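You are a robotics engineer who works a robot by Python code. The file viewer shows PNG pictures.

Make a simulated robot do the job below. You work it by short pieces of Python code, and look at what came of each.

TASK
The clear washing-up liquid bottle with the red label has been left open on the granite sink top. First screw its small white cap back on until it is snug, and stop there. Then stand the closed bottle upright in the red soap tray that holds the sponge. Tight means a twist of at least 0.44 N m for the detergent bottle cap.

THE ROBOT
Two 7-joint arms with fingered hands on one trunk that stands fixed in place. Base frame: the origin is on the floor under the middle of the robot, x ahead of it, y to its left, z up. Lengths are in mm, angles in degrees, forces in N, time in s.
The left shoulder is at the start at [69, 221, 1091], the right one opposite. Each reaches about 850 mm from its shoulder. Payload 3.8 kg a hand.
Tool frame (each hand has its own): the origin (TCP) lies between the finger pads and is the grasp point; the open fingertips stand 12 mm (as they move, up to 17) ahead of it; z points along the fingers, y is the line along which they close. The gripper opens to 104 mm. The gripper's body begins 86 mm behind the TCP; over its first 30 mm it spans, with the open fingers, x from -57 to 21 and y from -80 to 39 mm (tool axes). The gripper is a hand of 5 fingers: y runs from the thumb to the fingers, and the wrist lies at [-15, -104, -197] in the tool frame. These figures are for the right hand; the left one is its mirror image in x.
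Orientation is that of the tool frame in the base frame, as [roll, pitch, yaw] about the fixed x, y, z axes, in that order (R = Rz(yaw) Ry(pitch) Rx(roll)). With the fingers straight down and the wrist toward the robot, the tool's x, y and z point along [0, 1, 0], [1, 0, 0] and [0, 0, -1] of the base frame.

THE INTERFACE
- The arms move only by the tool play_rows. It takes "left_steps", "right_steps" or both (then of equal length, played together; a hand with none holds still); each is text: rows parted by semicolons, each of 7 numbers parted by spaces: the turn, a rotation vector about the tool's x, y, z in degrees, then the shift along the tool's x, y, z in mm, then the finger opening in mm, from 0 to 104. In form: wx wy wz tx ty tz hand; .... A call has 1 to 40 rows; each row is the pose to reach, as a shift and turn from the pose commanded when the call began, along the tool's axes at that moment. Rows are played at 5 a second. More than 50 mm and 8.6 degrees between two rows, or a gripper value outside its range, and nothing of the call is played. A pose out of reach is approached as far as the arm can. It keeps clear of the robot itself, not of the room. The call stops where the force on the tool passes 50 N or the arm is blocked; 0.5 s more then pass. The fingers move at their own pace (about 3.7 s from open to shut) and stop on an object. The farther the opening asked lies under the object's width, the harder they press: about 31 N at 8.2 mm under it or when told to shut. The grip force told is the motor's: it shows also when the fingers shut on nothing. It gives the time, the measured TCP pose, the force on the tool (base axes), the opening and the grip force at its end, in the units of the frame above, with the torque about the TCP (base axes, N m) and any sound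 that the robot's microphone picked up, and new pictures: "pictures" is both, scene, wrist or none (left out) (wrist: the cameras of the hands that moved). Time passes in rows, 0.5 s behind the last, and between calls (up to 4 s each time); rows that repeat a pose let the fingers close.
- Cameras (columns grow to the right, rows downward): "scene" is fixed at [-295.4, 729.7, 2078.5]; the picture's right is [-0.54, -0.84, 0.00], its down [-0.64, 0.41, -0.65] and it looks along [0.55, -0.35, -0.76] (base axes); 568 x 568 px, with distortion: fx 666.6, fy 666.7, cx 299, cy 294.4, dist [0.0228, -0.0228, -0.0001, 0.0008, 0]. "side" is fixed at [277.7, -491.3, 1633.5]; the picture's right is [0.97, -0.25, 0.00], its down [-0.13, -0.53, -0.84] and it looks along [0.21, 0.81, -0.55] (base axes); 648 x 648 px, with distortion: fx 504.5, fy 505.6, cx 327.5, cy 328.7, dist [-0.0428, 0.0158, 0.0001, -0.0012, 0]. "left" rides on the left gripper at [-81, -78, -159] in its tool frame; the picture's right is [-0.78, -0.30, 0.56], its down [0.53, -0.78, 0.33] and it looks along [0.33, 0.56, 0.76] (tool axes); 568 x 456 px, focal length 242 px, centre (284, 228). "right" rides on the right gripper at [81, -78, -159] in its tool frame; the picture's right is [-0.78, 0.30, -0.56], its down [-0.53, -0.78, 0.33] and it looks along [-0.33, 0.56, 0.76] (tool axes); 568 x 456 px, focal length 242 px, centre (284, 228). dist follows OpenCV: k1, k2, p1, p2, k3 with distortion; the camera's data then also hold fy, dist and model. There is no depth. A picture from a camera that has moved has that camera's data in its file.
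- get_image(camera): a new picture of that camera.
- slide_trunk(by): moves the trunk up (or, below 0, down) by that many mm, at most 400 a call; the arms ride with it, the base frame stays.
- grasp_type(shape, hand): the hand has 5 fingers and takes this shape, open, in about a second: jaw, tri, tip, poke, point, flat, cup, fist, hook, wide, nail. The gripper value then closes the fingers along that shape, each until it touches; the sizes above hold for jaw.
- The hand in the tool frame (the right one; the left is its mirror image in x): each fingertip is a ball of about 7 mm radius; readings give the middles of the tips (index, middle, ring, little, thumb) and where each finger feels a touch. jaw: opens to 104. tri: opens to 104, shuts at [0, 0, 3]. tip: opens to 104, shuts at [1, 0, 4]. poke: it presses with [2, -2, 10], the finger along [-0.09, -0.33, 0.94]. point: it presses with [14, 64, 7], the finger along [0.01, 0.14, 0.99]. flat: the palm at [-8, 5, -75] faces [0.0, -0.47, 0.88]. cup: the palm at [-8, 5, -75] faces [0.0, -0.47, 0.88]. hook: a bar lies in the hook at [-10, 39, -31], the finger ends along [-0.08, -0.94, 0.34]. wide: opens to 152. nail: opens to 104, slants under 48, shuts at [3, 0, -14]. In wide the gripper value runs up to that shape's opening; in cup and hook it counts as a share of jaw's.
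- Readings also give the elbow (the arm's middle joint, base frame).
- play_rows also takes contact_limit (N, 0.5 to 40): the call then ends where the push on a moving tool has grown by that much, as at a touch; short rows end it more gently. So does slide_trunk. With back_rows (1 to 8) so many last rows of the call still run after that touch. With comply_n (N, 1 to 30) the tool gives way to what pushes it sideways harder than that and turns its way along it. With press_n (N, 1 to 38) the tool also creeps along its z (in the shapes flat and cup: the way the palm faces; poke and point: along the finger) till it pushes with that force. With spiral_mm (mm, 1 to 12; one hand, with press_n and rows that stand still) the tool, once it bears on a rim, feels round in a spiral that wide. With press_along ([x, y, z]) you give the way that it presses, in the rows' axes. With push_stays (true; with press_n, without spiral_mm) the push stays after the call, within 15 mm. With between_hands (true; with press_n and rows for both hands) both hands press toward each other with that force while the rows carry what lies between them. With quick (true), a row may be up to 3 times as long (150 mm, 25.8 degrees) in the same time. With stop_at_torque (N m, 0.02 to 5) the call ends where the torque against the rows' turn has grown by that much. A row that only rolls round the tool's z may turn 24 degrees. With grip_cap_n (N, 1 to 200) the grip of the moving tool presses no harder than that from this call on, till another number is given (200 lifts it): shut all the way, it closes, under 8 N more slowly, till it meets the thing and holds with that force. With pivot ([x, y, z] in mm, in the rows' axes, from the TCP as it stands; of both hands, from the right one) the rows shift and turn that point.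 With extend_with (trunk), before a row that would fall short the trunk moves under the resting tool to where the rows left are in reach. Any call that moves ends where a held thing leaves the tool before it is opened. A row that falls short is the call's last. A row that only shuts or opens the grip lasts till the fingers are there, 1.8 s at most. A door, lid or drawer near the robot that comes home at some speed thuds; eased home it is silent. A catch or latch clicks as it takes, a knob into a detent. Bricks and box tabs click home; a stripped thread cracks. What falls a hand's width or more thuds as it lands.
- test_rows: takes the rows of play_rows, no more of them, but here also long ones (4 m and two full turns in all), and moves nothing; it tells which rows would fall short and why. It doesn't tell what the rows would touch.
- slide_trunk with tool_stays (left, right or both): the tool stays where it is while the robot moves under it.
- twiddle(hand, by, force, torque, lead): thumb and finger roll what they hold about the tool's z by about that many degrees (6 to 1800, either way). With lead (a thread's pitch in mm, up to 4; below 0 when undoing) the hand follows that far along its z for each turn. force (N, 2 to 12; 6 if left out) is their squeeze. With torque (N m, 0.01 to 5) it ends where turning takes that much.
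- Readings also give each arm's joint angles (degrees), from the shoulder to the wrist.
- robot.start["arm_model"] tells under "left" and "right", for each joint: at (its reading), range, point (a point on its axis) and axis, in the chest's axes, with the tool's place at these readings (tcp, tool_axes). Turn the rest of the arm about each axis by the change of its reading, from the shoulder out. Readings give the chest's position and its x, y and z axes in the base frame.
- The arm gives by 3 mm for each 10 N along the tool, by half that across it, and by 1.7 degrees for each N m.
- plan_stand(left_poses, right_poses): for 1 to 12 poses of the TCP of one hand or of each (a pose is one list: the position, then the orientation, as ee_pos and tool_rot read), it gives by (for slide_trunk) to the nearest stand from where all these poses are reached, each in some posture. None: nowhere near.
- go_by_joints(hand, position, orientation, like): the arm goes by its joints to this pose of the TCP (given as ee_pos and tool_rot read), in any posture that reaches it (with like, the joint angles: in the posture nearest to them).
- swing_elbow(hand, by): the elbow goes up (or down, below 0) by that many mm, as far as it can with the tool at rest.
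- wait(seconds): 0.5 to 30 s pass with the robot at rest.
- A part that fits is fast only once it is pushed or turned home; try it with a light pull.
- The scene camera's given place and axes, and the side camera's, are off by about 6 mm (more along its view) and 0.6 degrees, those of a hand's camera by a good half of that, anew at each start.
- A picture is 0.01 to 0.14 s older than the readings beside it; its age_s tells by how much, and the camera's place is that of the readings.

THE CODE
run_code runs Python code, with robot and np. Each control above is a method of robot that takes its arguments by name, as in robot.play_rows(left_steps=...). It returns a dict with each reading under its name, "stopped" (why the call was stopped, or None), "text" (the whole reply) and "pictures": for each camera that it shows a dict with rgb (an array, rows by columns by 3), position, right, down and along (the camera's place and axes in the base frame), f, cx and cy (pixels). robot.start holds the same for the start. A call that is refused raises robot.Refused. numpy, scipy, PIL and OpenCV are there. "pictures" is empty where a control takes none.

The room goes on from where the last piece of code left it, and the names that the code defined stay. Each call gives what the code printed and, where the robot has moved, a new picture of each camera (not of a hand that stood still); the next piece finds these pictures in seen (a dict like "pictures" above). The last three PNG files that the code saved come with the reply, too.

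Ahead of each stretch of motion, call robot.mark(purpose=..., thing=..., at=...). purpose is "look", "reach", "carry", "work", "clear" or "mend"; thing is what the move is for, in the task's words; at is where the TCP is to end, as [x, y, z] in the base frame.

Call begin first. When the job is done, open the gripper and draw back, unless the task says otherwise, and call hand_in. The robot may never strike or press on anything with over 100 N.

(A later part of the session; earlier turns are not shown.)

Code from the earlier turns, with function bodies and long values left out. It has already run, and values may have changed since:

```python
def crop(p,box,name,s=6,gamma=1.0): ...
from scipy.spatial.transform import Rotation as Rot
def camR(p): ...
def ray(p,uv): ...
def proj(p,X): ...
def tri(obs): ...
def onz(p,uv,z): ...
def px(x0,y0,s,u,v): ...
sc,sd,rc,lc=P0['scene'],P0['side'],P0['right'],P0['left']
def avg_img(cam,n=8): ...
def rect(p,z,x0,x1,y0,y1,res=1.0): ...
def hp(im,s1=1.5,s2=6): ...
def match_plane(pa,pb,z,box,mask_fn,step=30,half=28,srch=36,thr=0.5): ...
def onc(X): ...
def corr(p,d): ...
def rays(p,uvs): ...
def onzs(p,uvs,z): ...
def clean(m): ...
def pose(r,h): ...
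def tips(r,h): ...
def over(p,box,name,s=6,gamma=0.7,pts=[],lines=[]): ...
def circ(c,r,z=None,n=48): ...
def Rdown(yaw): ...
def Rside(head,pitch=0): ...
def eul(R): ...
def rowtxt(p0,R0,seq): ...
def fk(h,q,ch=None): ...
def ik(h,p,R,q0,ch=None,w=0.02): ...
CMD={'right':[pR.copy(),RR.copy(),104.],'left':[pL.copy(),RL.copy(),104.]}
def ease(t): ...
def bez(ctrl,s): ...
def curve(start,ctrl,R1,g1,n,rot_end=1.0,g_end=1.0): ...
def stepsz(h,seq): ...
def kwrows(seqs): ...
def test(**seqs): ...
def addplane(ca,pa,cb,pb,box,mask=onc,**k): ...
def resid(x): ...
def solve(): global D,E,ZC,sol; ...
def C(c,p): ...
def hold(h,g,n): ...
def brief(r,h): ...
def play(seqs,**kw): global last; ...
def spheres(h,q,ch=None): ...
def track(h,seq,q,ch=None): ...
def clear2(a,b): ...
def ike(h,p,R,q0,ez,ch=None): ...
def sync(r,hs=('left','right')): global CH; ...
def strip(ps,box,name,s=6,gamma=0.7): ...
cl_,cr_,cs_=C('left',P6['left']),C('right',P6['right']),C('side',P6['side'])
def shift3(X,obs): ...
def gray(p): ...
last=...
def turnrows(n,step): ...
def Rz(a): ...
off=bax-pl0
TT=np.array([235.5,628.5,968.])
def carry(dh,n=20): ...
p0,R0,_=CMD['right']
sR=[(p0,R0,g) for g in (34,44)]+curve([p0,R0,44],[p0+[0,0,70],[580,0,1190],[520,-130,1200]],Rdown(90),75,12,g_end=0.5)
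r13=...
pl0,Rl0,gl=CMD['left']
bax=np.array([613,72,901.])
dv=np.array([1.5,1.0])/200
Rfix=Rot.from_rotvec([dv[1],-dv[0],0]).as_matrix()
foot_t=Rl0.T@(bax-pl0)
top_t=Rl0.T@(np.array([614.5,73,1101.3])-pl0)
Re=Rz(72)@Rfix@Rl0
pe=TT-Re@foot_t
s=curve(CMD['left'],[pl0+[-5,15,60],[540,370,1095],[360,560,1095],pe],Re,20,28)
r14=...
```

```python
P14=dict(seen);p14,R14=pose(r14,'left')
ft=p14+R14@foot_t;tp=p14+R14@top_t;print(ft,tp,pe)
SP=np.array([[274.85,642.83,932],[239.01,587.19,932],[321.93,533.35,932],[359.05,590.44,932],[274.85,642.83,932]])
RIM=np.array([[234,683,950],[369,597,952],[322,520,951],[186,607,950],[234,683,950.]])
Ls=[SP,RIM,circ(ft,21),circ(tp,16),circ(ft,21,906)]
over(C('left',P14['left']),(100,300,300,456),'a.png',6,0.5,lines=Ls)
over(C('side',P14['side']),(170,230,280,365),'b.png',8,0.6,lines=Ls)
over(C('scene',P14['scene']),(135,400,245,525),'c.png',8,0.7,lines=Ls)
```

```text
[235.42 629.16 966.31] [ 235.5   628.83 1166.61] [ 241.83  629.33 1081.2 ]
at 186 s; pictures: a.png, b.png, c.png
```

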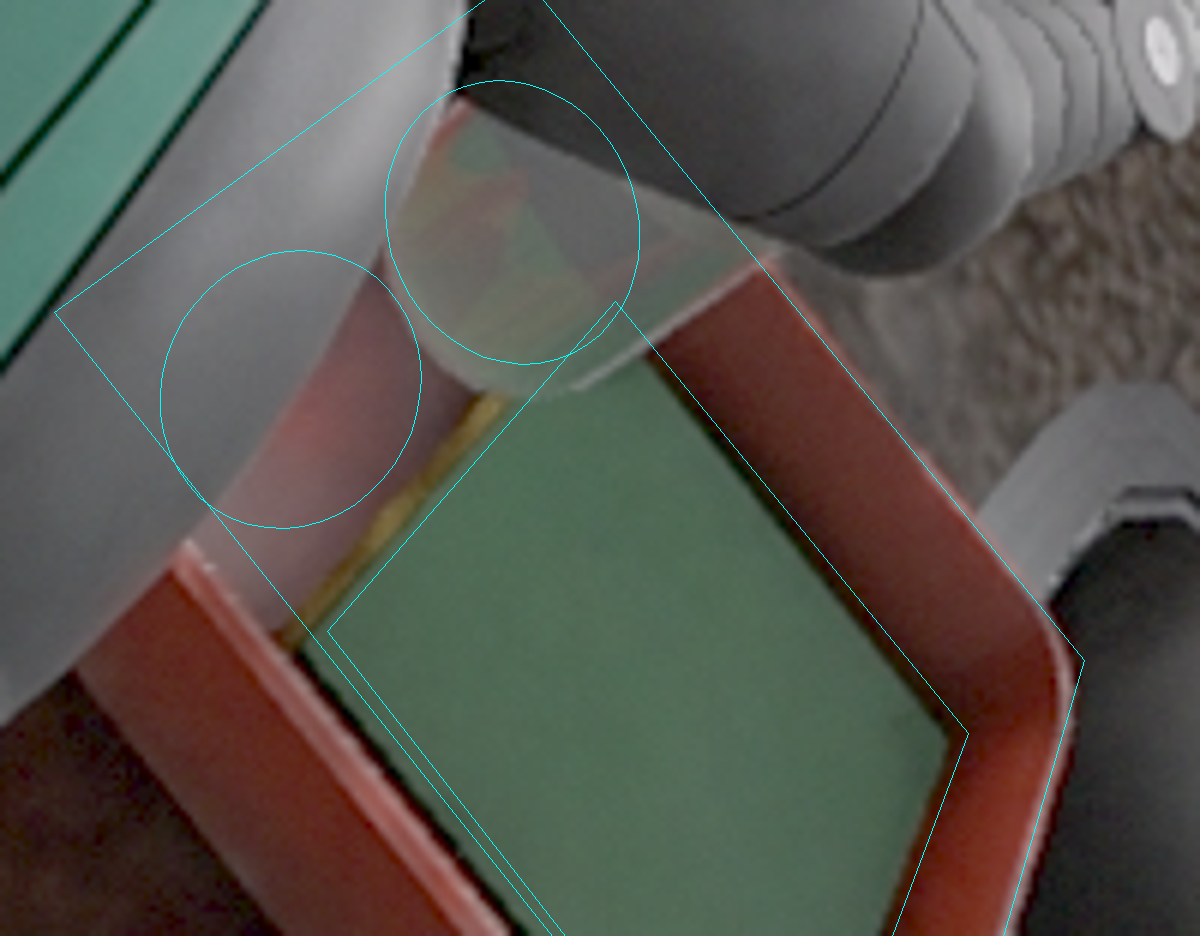

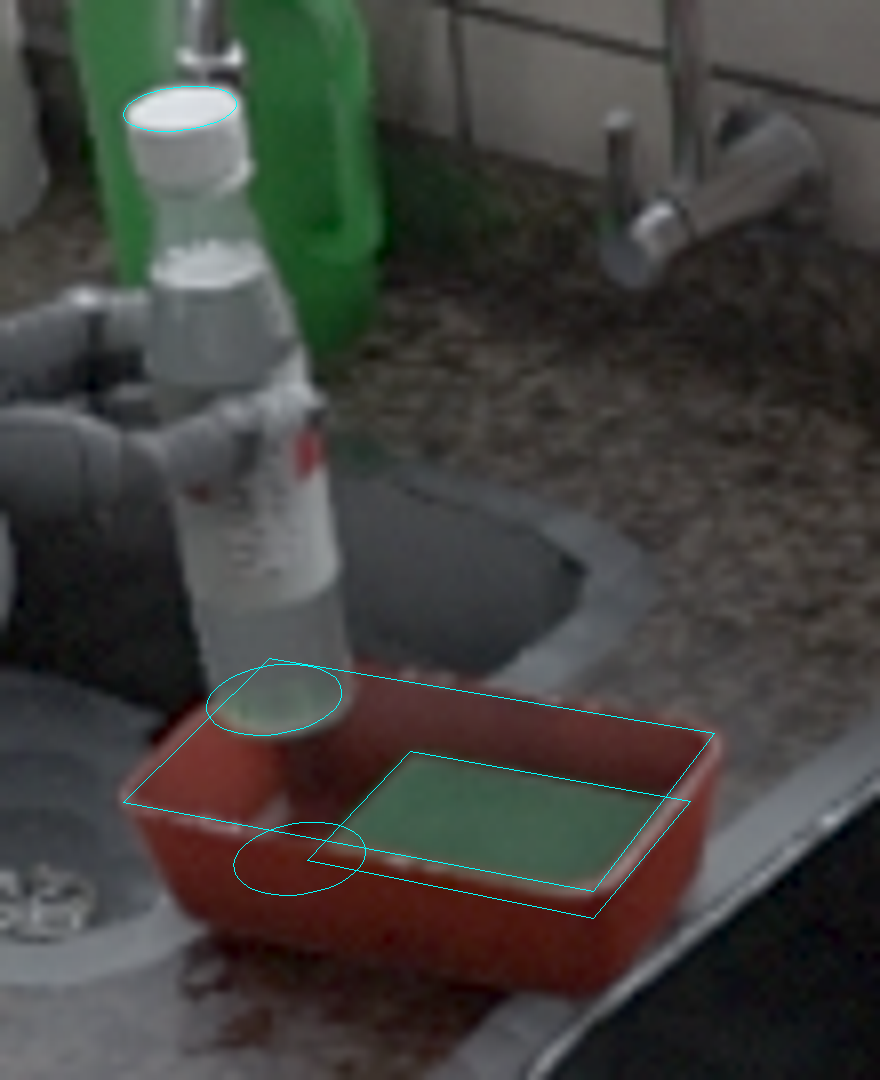

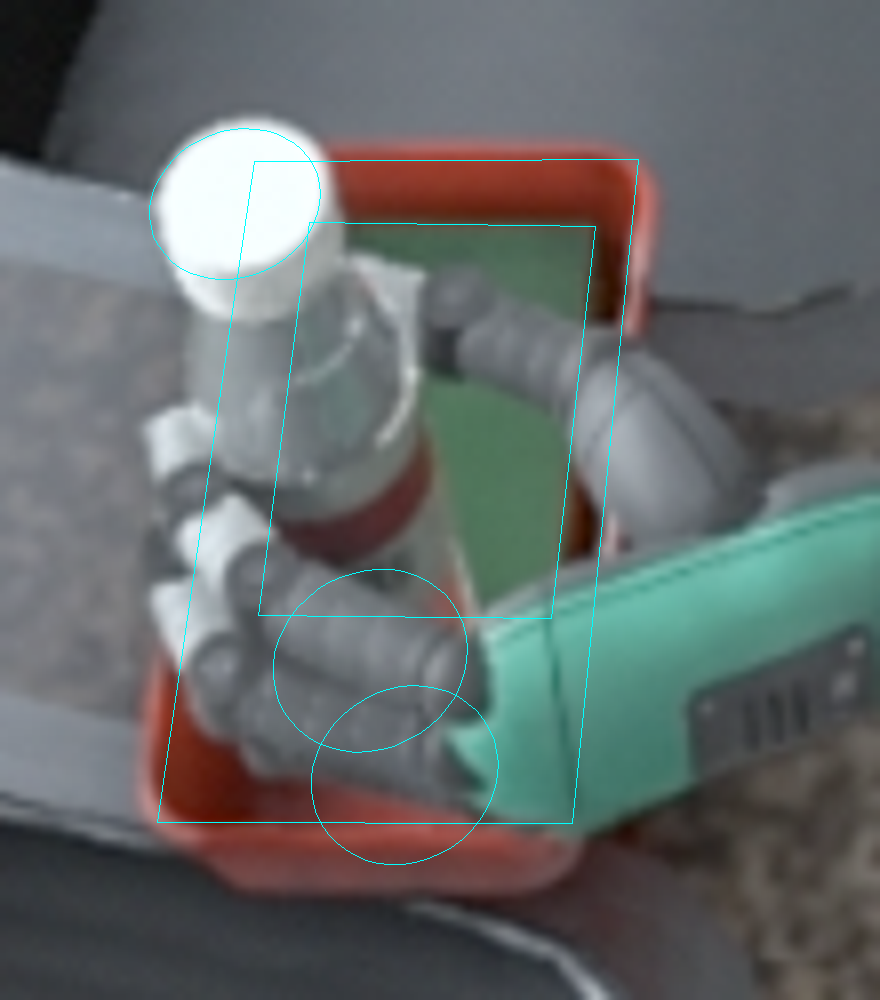

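```python
u=np.array([-0.841,0.541,0]);v=np.array([0.541,0.841,0]);O=(SP[0]+SP[1])/2
def uvz(X): return np.array([(X-O)@u,(X-O)@v,X[2]])
cl=C('left',P14['left']);print('cam',uvz(cl['position']),'foot model',uvz(ft))
for nm,q,z in [('top',(305,652),932),('top',(420,515),932),('top',(520,402),932),('ylw top',(298,648),926),('ylw top',(503,404),926),('bot',(275,635),906),('bot',(380,515),906),('bot',(482,397),906),('far corner',(950,738),932),('side',(643,357),932),('rimfar',(900,430),950),('rimnear',(330,725),950),('rimend',(1045,820),950)]:
    print(nm,uvz(onz(cl,px(100,300,6,*q),z)))
def sil(p,uv,X):
    o,d=ray(p,uv);n=np.array([d[1],-d[0],0]);n/=np.linalg.norm(n);t=((X-o)[:2]@d[:2])/(d[:2]@d[:2]);return round(float((o-X)@n),1),round(float(n@u),2),round(float(o[2]+t*d[2]))
for q in [(585,388),(660,343),(765,266)]: print('sil',sil(cl,px(100,300,6,*q),ft))
for q in [(207,700),(192,600),(352,690),(340,580)]: print('side sil',sil(cs_,px(170,230,8,*q),ft))
csn=C('scene',sc)
print('cap',uvz(tri([(csn,px(135,400,8,243,194)),(cs_,px(170,230,8,184,108))])[0]))
for q in [(470,590),(435,450)]: print('scene sil',sil(csn,px(135,400,8,*q),ft))
for nm,q,z in [('rim in',(430,826),950),('rim out',(430,846),950),('bot out',(430,893),902),('spb',(450,663),906),('rimfar out',(480,141),950)]: print(nm,uvz(onz(csn,px(130,400,8,*q),z)))
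for nm,q,z in [('side floor end',(368,325),906),('side floor end',(340,350),906),('bot corner',(272,438),902),('bot corner2',(680,515),902)]: print(nm,uvz(onz(cs_,px(160,290,8,*q),z)))
```

```text
cam [  42.44 -161.55 1158.57] foot model [ 25.75   0.26 966.31]
top [  0.56 -36.56 932.  ]
top [  1.06 -14.71 932.  ]
top [  0.92   7.85 932.  ]
ylw top [  0.54 -33.6  926.  ]
ylw top [  1.73   9.87 926.  ]
bot [  0.78 -23.85 906.  ]
bot [  1.2  -2.6 906. ]
bot [  1.87  22.41 906.  ]
far corner [-95.93  31.12 932.  ]
side [-10.31  30.51 932.  ]
rimfar [-52.04  47.33 950.  ]
rimnear [ -4.24 -49.1  950.  ]
rimend [-107.22   20.15  950.  ]
sil (25.9, -0.97, 963)
sil (26.5, -0.96, 980)
sil (25.8, -0.97, 1003)
side sil (-20.3, -0.81, 970)
side sil (-19.7, -0.81, 1006)
side sil (24.2, -0.83, 966)
side sil (25.5, -0.84, 1006)
cap [  23.65   -1.06 1167.27]
scene sil (24.2, -0.34, 984)
scene sil (24.5, -0.34, 1049)
rim in [ 56.32  -5.61 950.  ]
rim out [ 60.77  -6.15 950.  ]
bot out [ 51.72   1.01 902.  ]
spb [ -0.67   2.28 906.  ]
rimfar out [-111.05    2.87  950.  ]
side floor end [ 45.3   26.65 906.  ]
side floor end [ 46.51  10.7  906.  ]
bot corner [ 44.97 -35.35 902.  ]
bot corner2 [-97.17 -32.22 902.  ]
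at 186 s; pictures: none, as the robot has not moved
```

```python
p0,R0,g=CMD['left'];q=p0+3.6*u
s=[(p0+2.6*u+[0,0,-10],R0,g),(q+[0,0,-20],R0,g)]+[(q+[0,0,-k],R0,g) for k in (30,40,48,53,56,58,60,62,64,66)]
robot.mark(purpose='carry',thing='closed washing-up liquid bottle',at=[float(q[0]),float(q[1]),1019])
r15=play({'left':s},contact_limit=2.5,pictures='both')
p15,R15=pose(r15,'left');ft=p15+R15@foot_t;tp=p15+R15@top_t;print(uvz(ft),uvz(tp))
P15={c:robot.get_image(camera=c)['pictures'][c] for c in ('left','side','scene')}
crop(P15['left'],(120,260,340,440),'a.png',5,0.5)
crop(P15['side'],(160,240,280,365),'b.png',8,0.6)
crop(P15['scene'],(135,410,245,525),'c.png',8,0.7)
```

```text
t 189.6 stopped stopped in row 12 (left hand): the force on the tool changed by as much as was asked; the commanded pose now lies on the row's line, as far along as the tool got
  left_ee_pos [239.4, 630.9, 1018.1]
  left_tool_rot [117.8, 85.5, 138.5]
  left_force [-0.7, -0.2, -1.7]
  left_wrist_torque [0.02, 0.0, -0.03]
  left_gripper_width 30.0
  left_grip_force 30.9
  left_shape jaw
  left_fingertips [[-4.8, 23.1, 4.8], [11.6, 23.5, 3.0], [27.8, 22.7, -0.1], [42.6, 21.3, -12.8], [-0.1, -25.0, 2.7]]
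  left_touch [[-6.2, 19.2, 3.7], [11.3, 17.0, 0.2], [27.0, 18.2, -1.9], [43.2, 16.2, -11.2], [0.1, -21.0, 2.0]]
  left_joint angles [-36.9, -1.3, 52.7, 126.9, -38.3, -18.0, 153.8]
  left_elbow [-148.4, 241.0, 988.0]
  left joints allow a turn about the tool's z of [10.0, -180.0]
  trunk travel left (down, up) [-295.0, 162.0]
  chest position [-8.7, -0.4, 1223.0]
  stopped in row 12 (left hand) the force on the tool changed by as much as was asked; the commanded pose now lies on the row's line, as far along as the tool got
[ 28.36  -0.11 904.91] [  28.11   -0.34 1105.21]
at 190 s; pictures: scene, left, side, a.png, b.png, c.png
```

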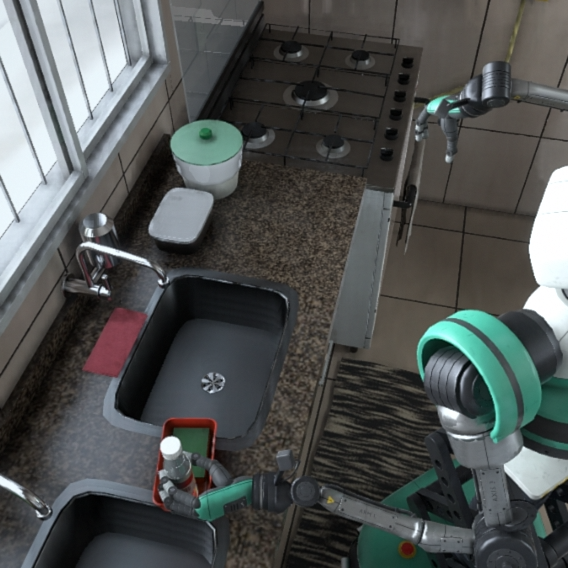

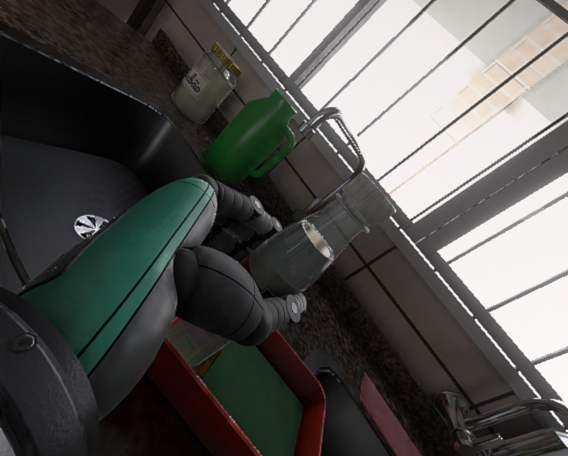

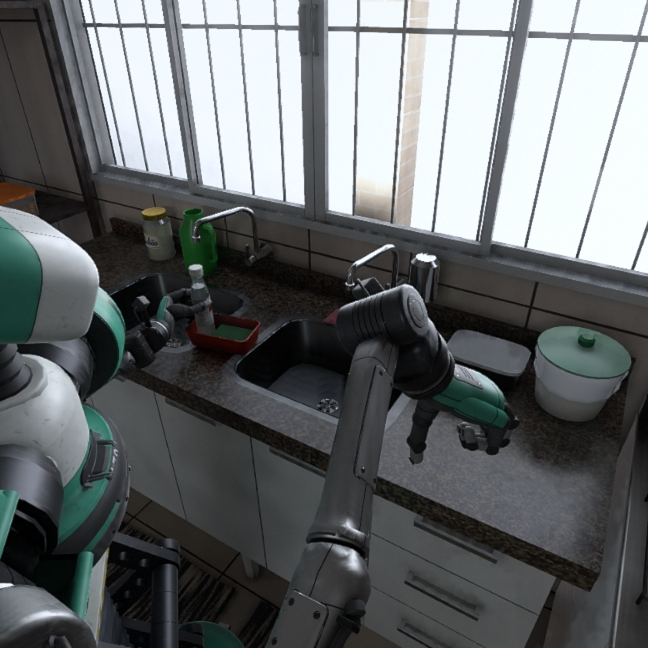

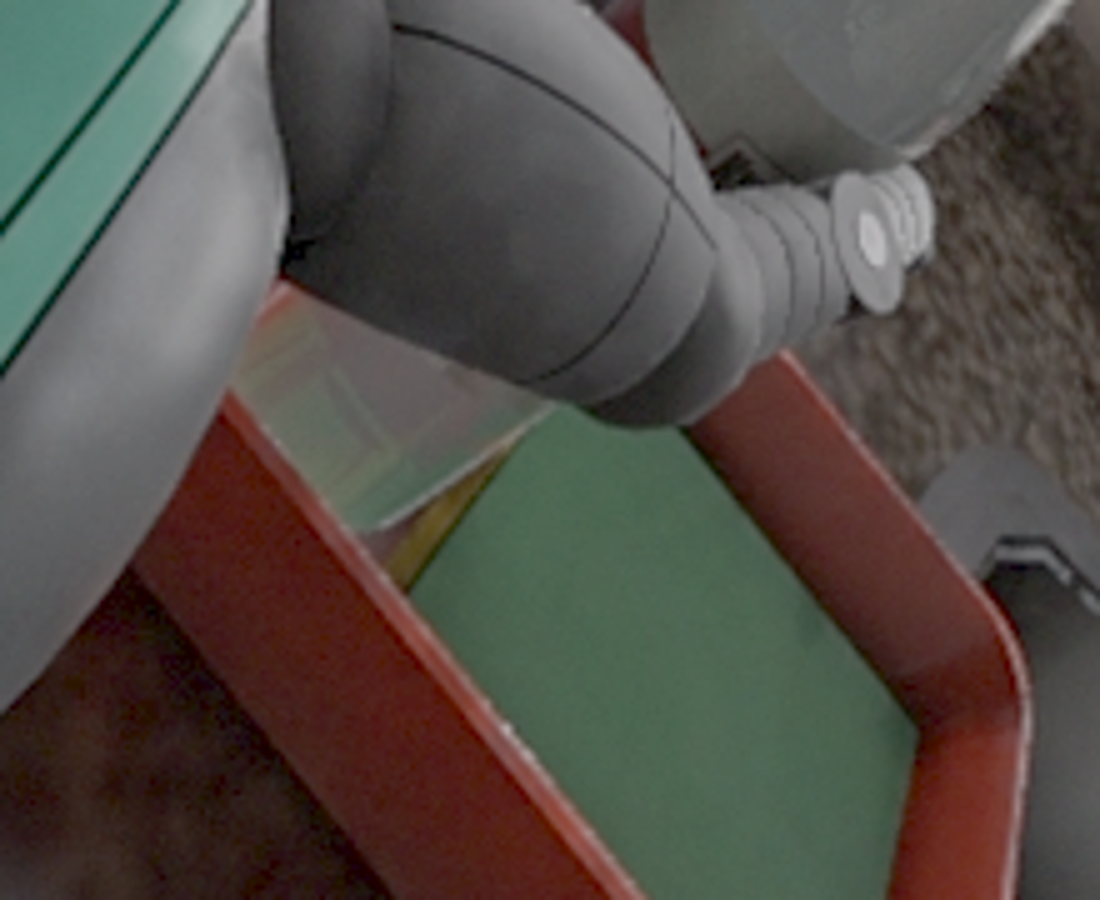

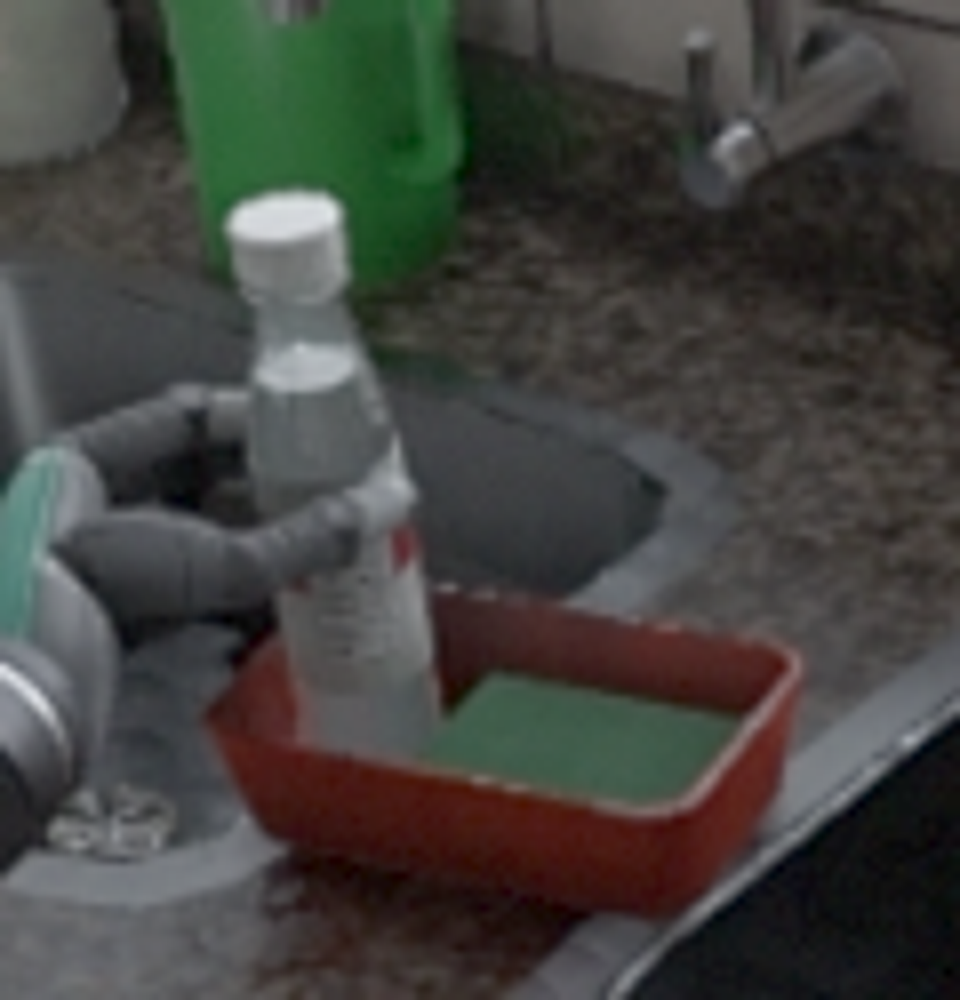

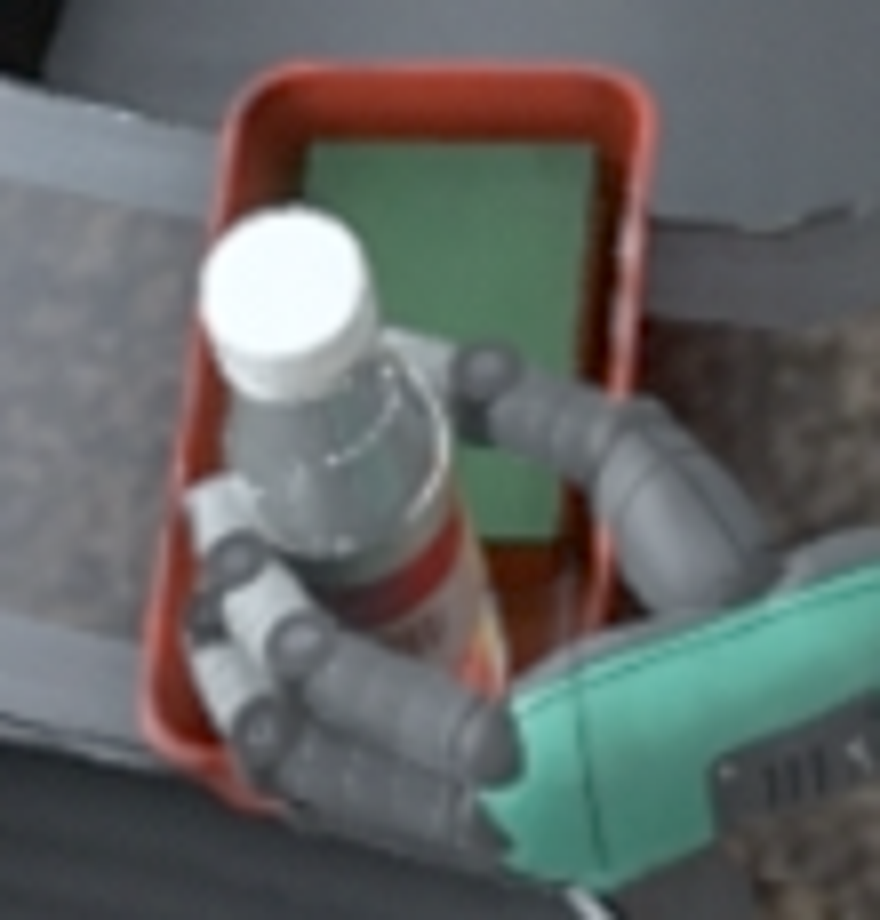

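```python
p0,R0,g=CMD['left']
robot.mark(purpose='clear',thing='closed washing-up liquid bottle',at=[120,595,1050])
r16=play({'left':[(p0+[0,0,-0.3],R0,g) for g in (28,36,46,60,75)]},pictures='both')
P16={c:robot.get_image(camera=c)['pictures'][c] for c in ('left','side','scene')}
crop(P16['side'],(160,240,280,365),'b.png',8,0.6)
crop(P16['scene'],(135,410,245,525),'c.png',8,0.7)
```

```text
t 192.2 stopped None
  left_ee_pos [239.2, 631.6, 1018.7]
  left_tool_rot [117.8, 85.5, 138.5]
  left_force [0.2, 0.0, -0.2]
  left_mean force [0.16, -0.12, 0.07]
  left_wrist_torque [-0.02, 0.03, 0.01]
  left_gripper_width 72.6
  left_grip_force 0.1
  left_shape jaw
  left_fingertips [[-6.1, 45.1, 4.1], [10.3, 44.9, 4.2], [29.0, 45.3, -0.2], [41.9, 45.0, -12.7], [-0.3, -45.6, 3.2]]
  left_joint angles [-36.9, -1.4, 52.7, 127.0, -38.3, -18.0, 153.7]
  left_elbow [-150.5, 238.4, 988.9]
  left joints allow a turn about the tool's z of [10.0, -180.0]
  trunk travel left (down, up) [-295.0, 162.0]
  chest position [-8.8, -0.7, 1223.0]
at 192 s; pictures: scene, left, side, b.png, c.png
```

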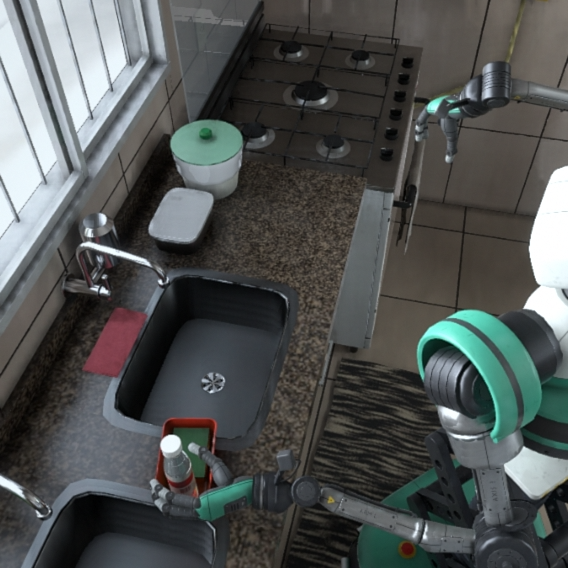

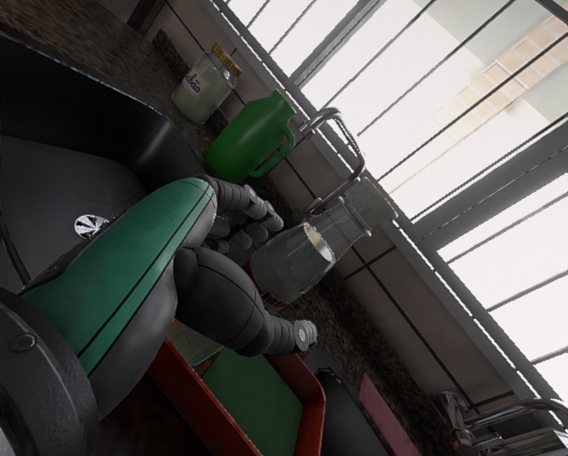

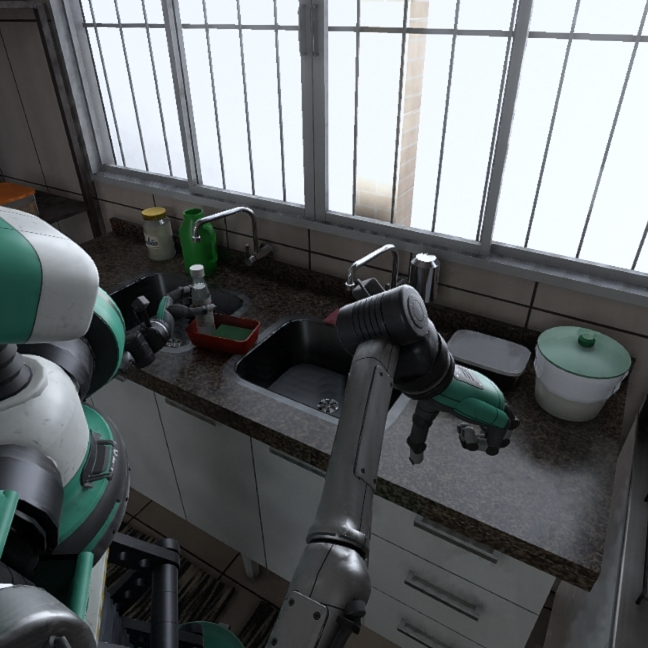

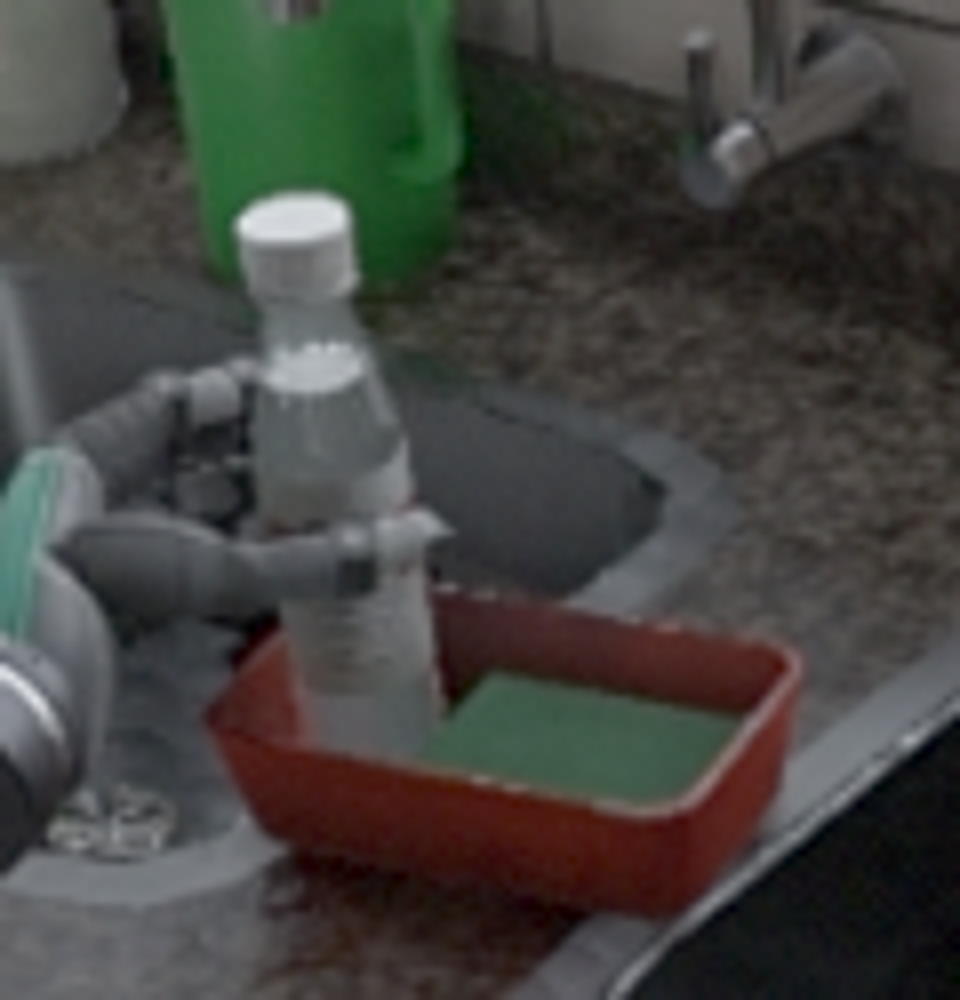

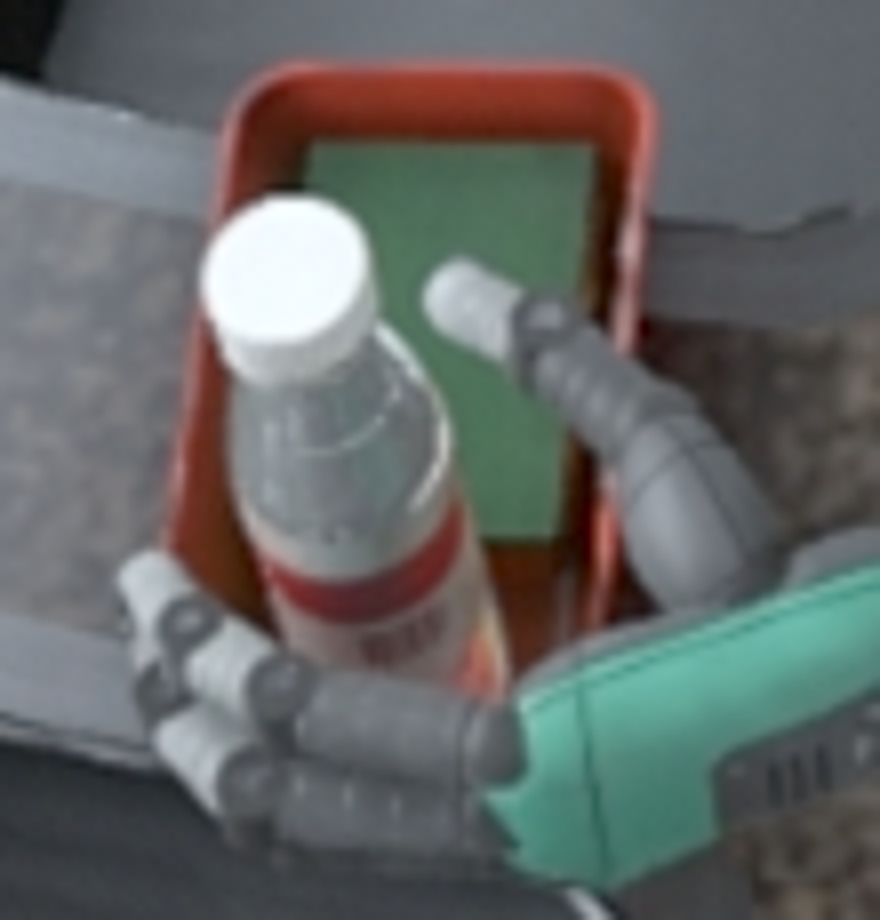

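```python
p0,R0,g=CMD['left'];zb=R0[:,2].copy();zb[2]=0;zb/=np.linalg.norm(zb)
pe=np.array([105,605,1045.])
s=curve(CMD['left'],[p0-zb*45+[0,0,8],p0-zb*85+[0,0,20],pe],R0,100,10,g_end=0.5)
print([(R0.T@(p0-x[0])).round().tolist() for x in s])
if test(left=s):
    robot.mark(purpose='clear',thing='closed washing-up liquid bottle',at=pe.tolist())
    r17=play({'left':s},pictures='both')
    P17={c:robot.get_image(camera=c)['pictures'][c] for c in ('left','side','scene')}
    crop(P17['left'],(170,160,390,380),'a.png',4,0.5)
    strip([sd,P17['side']],(165,250,275,365),'b.png',6,0.6)
    strip([sc,P17['scene']],(135,410,245,525),'c.png',6,0.7)
```

```text
[[1.0, -0.0, 6.0], [3.0, -0.0, 17.0], [5.0, -1.0, 32.0], [8.0, -2.0, 48.0], [11.0, -4.0, 66.0], [14.0, -7.0, 84.0], [17.0, -12.0, 102.0], [19.0, -17.0, 117.0], [20.0, -22.0, 129.0], [21.0, -25.0, 136.0]]
{'left': (np.float64(18.694583835693724), 6.557116980642822e-15)}
left hand would fall short: row 8, 9, 10 (row 8: the arm would meet the robot's body; short by 8.0 mm and 0.0 degrees; another posture of the arm reaches the last pose; with extend_with the robot looks for a place from which the rows are in reach)
left fingertips at the last pose, as now bent (base frame): [[92.0, 649.0, 1054.0], [92.0, 650.0, 1037.0], [87.0, 649.0, 1020.0], [74.0, 644.0, 1007.0], [123.0, 564.0, 1042.0]]
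at 196 s; pictures: scene, side
```

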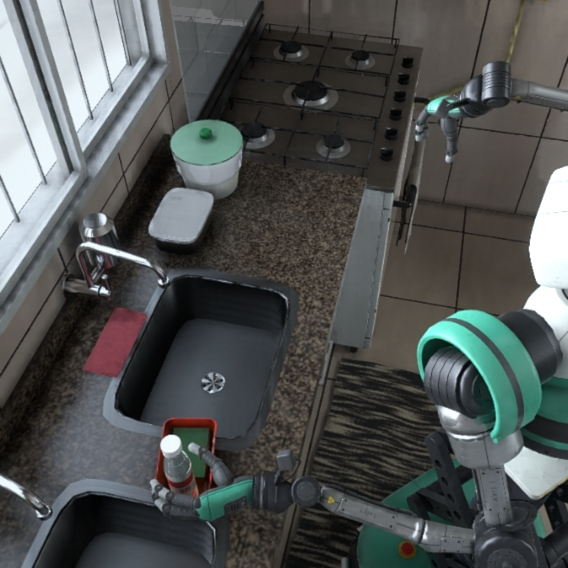

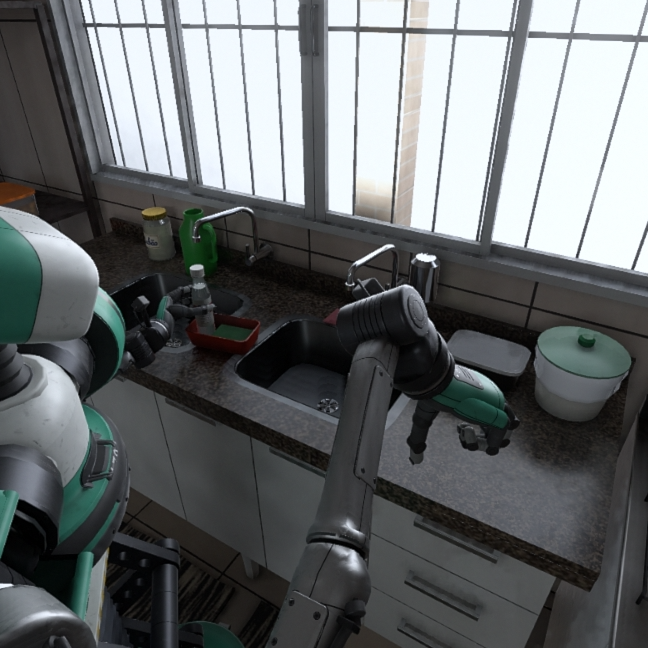

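```python
done=False
for pe,dh in [([110,640,1050],0),([110,625,1050],-12),([110,650,1060],-8),([125,630,1050],0),([135,615,1045],-8)]:
    pe=np.array(pe,float)
    s=curve(CMD['left'],[p0-zb*45+[0,0,8],p0-zb*85+[0,0,20],pe],Rz(dh)@R0,100,10,g_end=0.5)
    rel=np.array([x[1].T@(p0-x[0]) for x in s]);print(pe,dh,rel.round().tolist())
    if np.abs(rel[rel[:,2]<50,1]).max()<12 and test(left=s):
        robot.mark(purpose='clear',thing='closed washing-up liquid bottle',at=pe.tolist())
        r17=play({'left':s},pictures='both');done=True;break
if done:
    P17={c:robot.get_image(camera=c)['pictures'][c] for c in ('left','side','scene')}
    crop(P17['left'],(170,170,410,410),'a.png',4,0.5)
    strip([sd,P17['side']],(165,250,275,365),'b.png',6,0.6)
    strip([sc,P17['scene']],(135,410,245,525),'c.png',6,0.7)
```

```text
[ 110.  640. 1050.] 0 [[1.0, -0.0, 6.0], [3.0, -0.0, 17.0], [5.0, -1.0, 31.0], [8.0, -3.0, 47.0], [12.0, -8.0, 64.0], [15.0, -15.0, 80.0], [18.0, -26.0, 94.0], [21.0, -38.0, 106.0], [23.0, -49.0, 114.0], [24.0, -56.0, 119.0]]
{'left': (np.float64(17.919849455810834), 6.557116980642822e-15)}
every row is in reach
left fingertips at the last pose, as now bent (base frame): [[97.0, 684.0, 1059.0], [96.0, 685.0, 1042.0], [92.0, 684.0, 1025.0], [79.0, 679.0, 1012.0], [128.0, 599.0, 1047.0]]
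t 202.7 stopped None
  left_ee_pos [108.4, 639.8, 1050.9]
  left_tool_rot [118.5, 85.6, 139.2]
  left_force [0.6, -0.9, 0.2]
  left_wrist_torque [0.0, -0.02, 0.0]
  left_gripper_width 92.6
  left_grip_force 0.0
  left_shape jaw
  left_fingertips [[-5.9, 56.3, 2.9], [10.8, 56.8, 4.0], [28.2, 58.0, 0.0], [43.2, 56.0, -18.8], [-0.1, -56.5, 2.6]]
  left_joint angles [-53.0, -11.4, 67.2, 129.6, -40.9, -2.3, 173.6]
  left_elbow [-209.5, 191.1, 1052.7]
  left joints allow a turn about the tool's z of [20.0, -10.0]
  trunk travel left (down, up) [-295.0, 162.0]
  chest position [-8.8, -0.6, 1222.5]
at 203 s; pictures: scene, left, side, a.png, b.png, c.png
```

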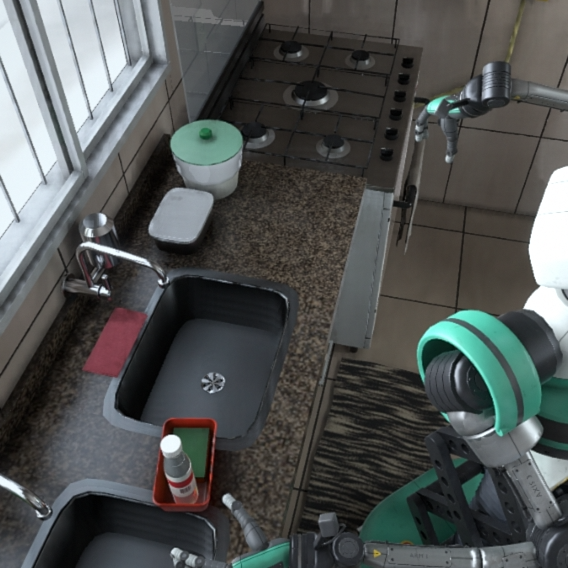

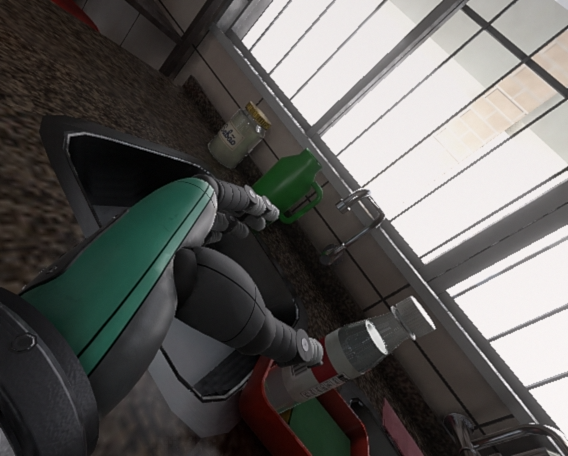

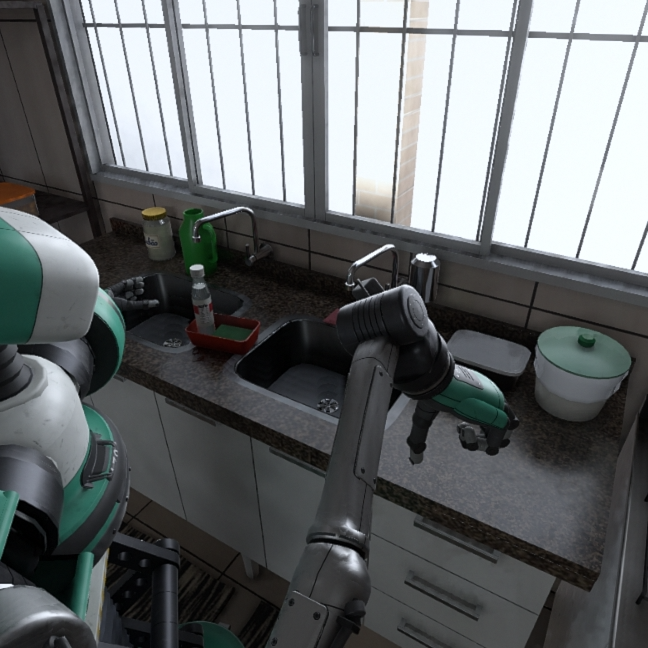

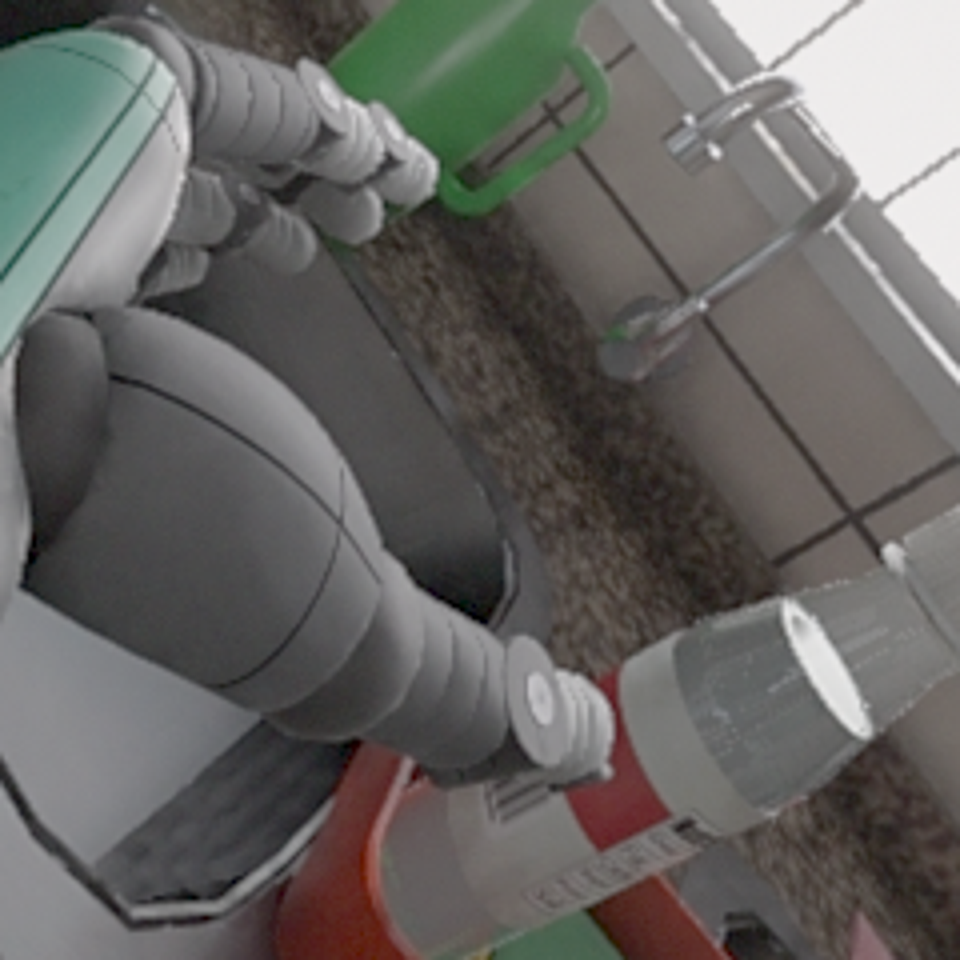

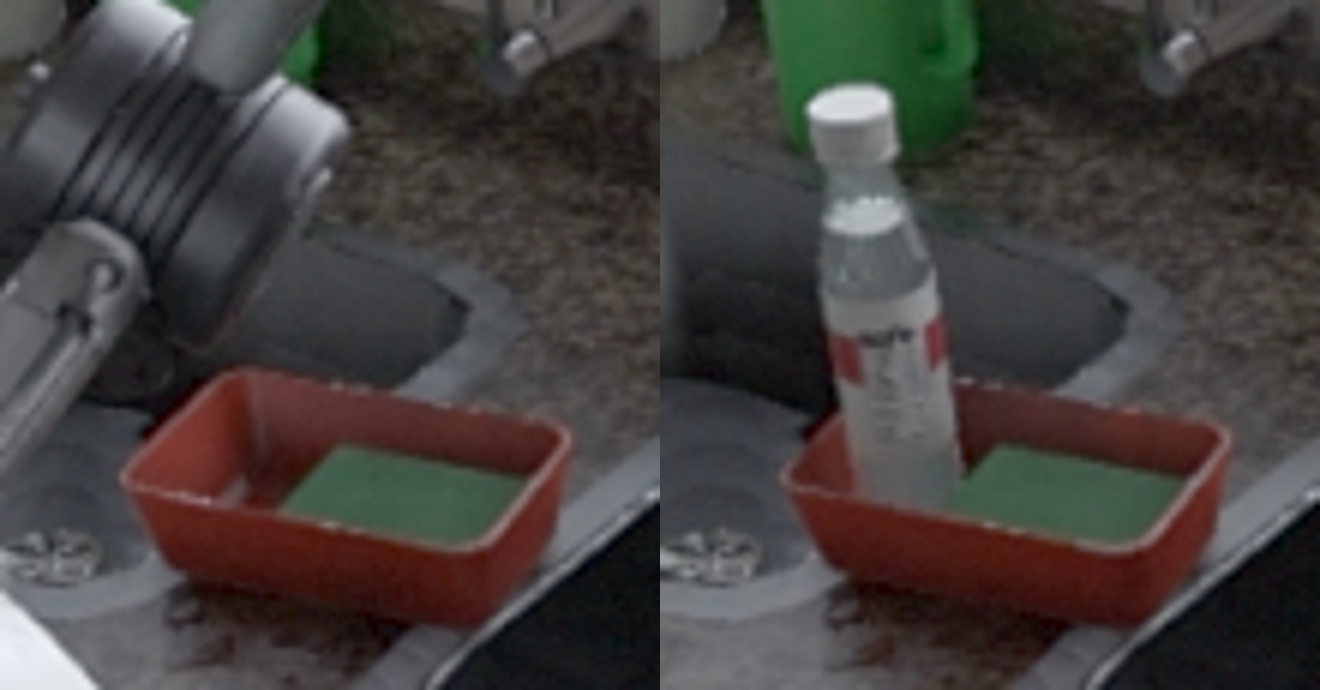

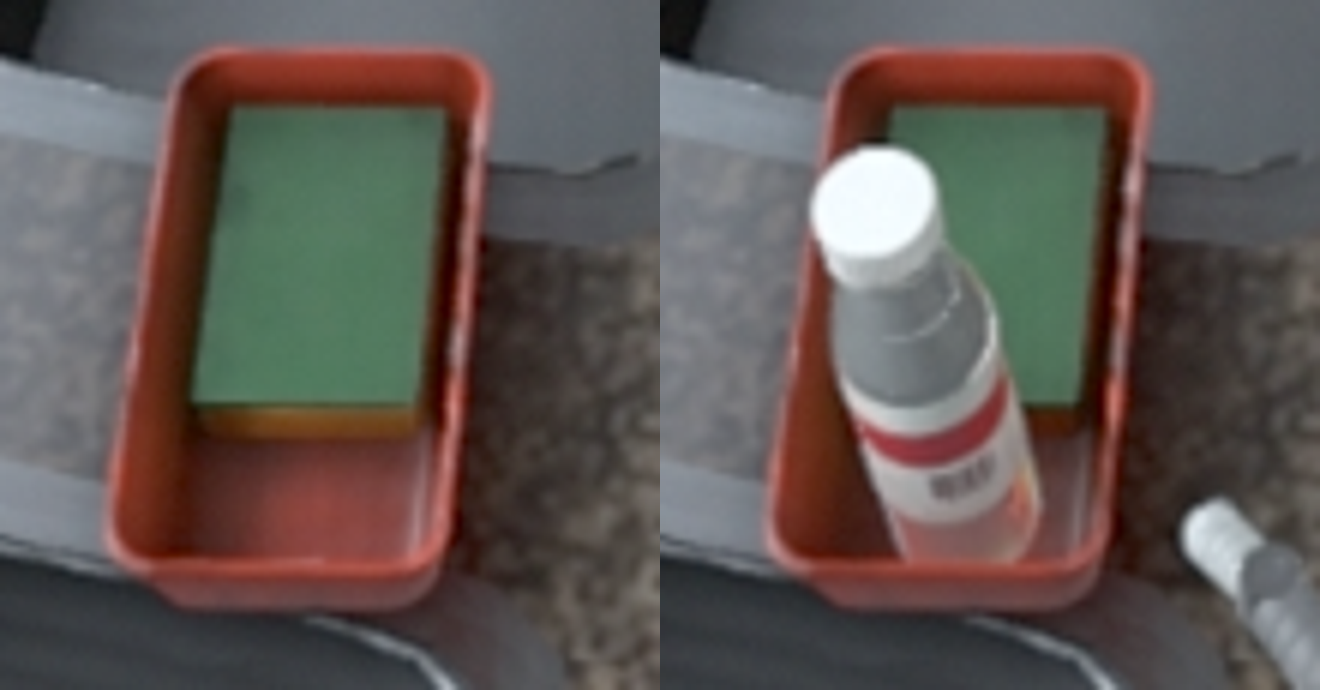

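Request:
hand_in()

```text
Handed in.
```

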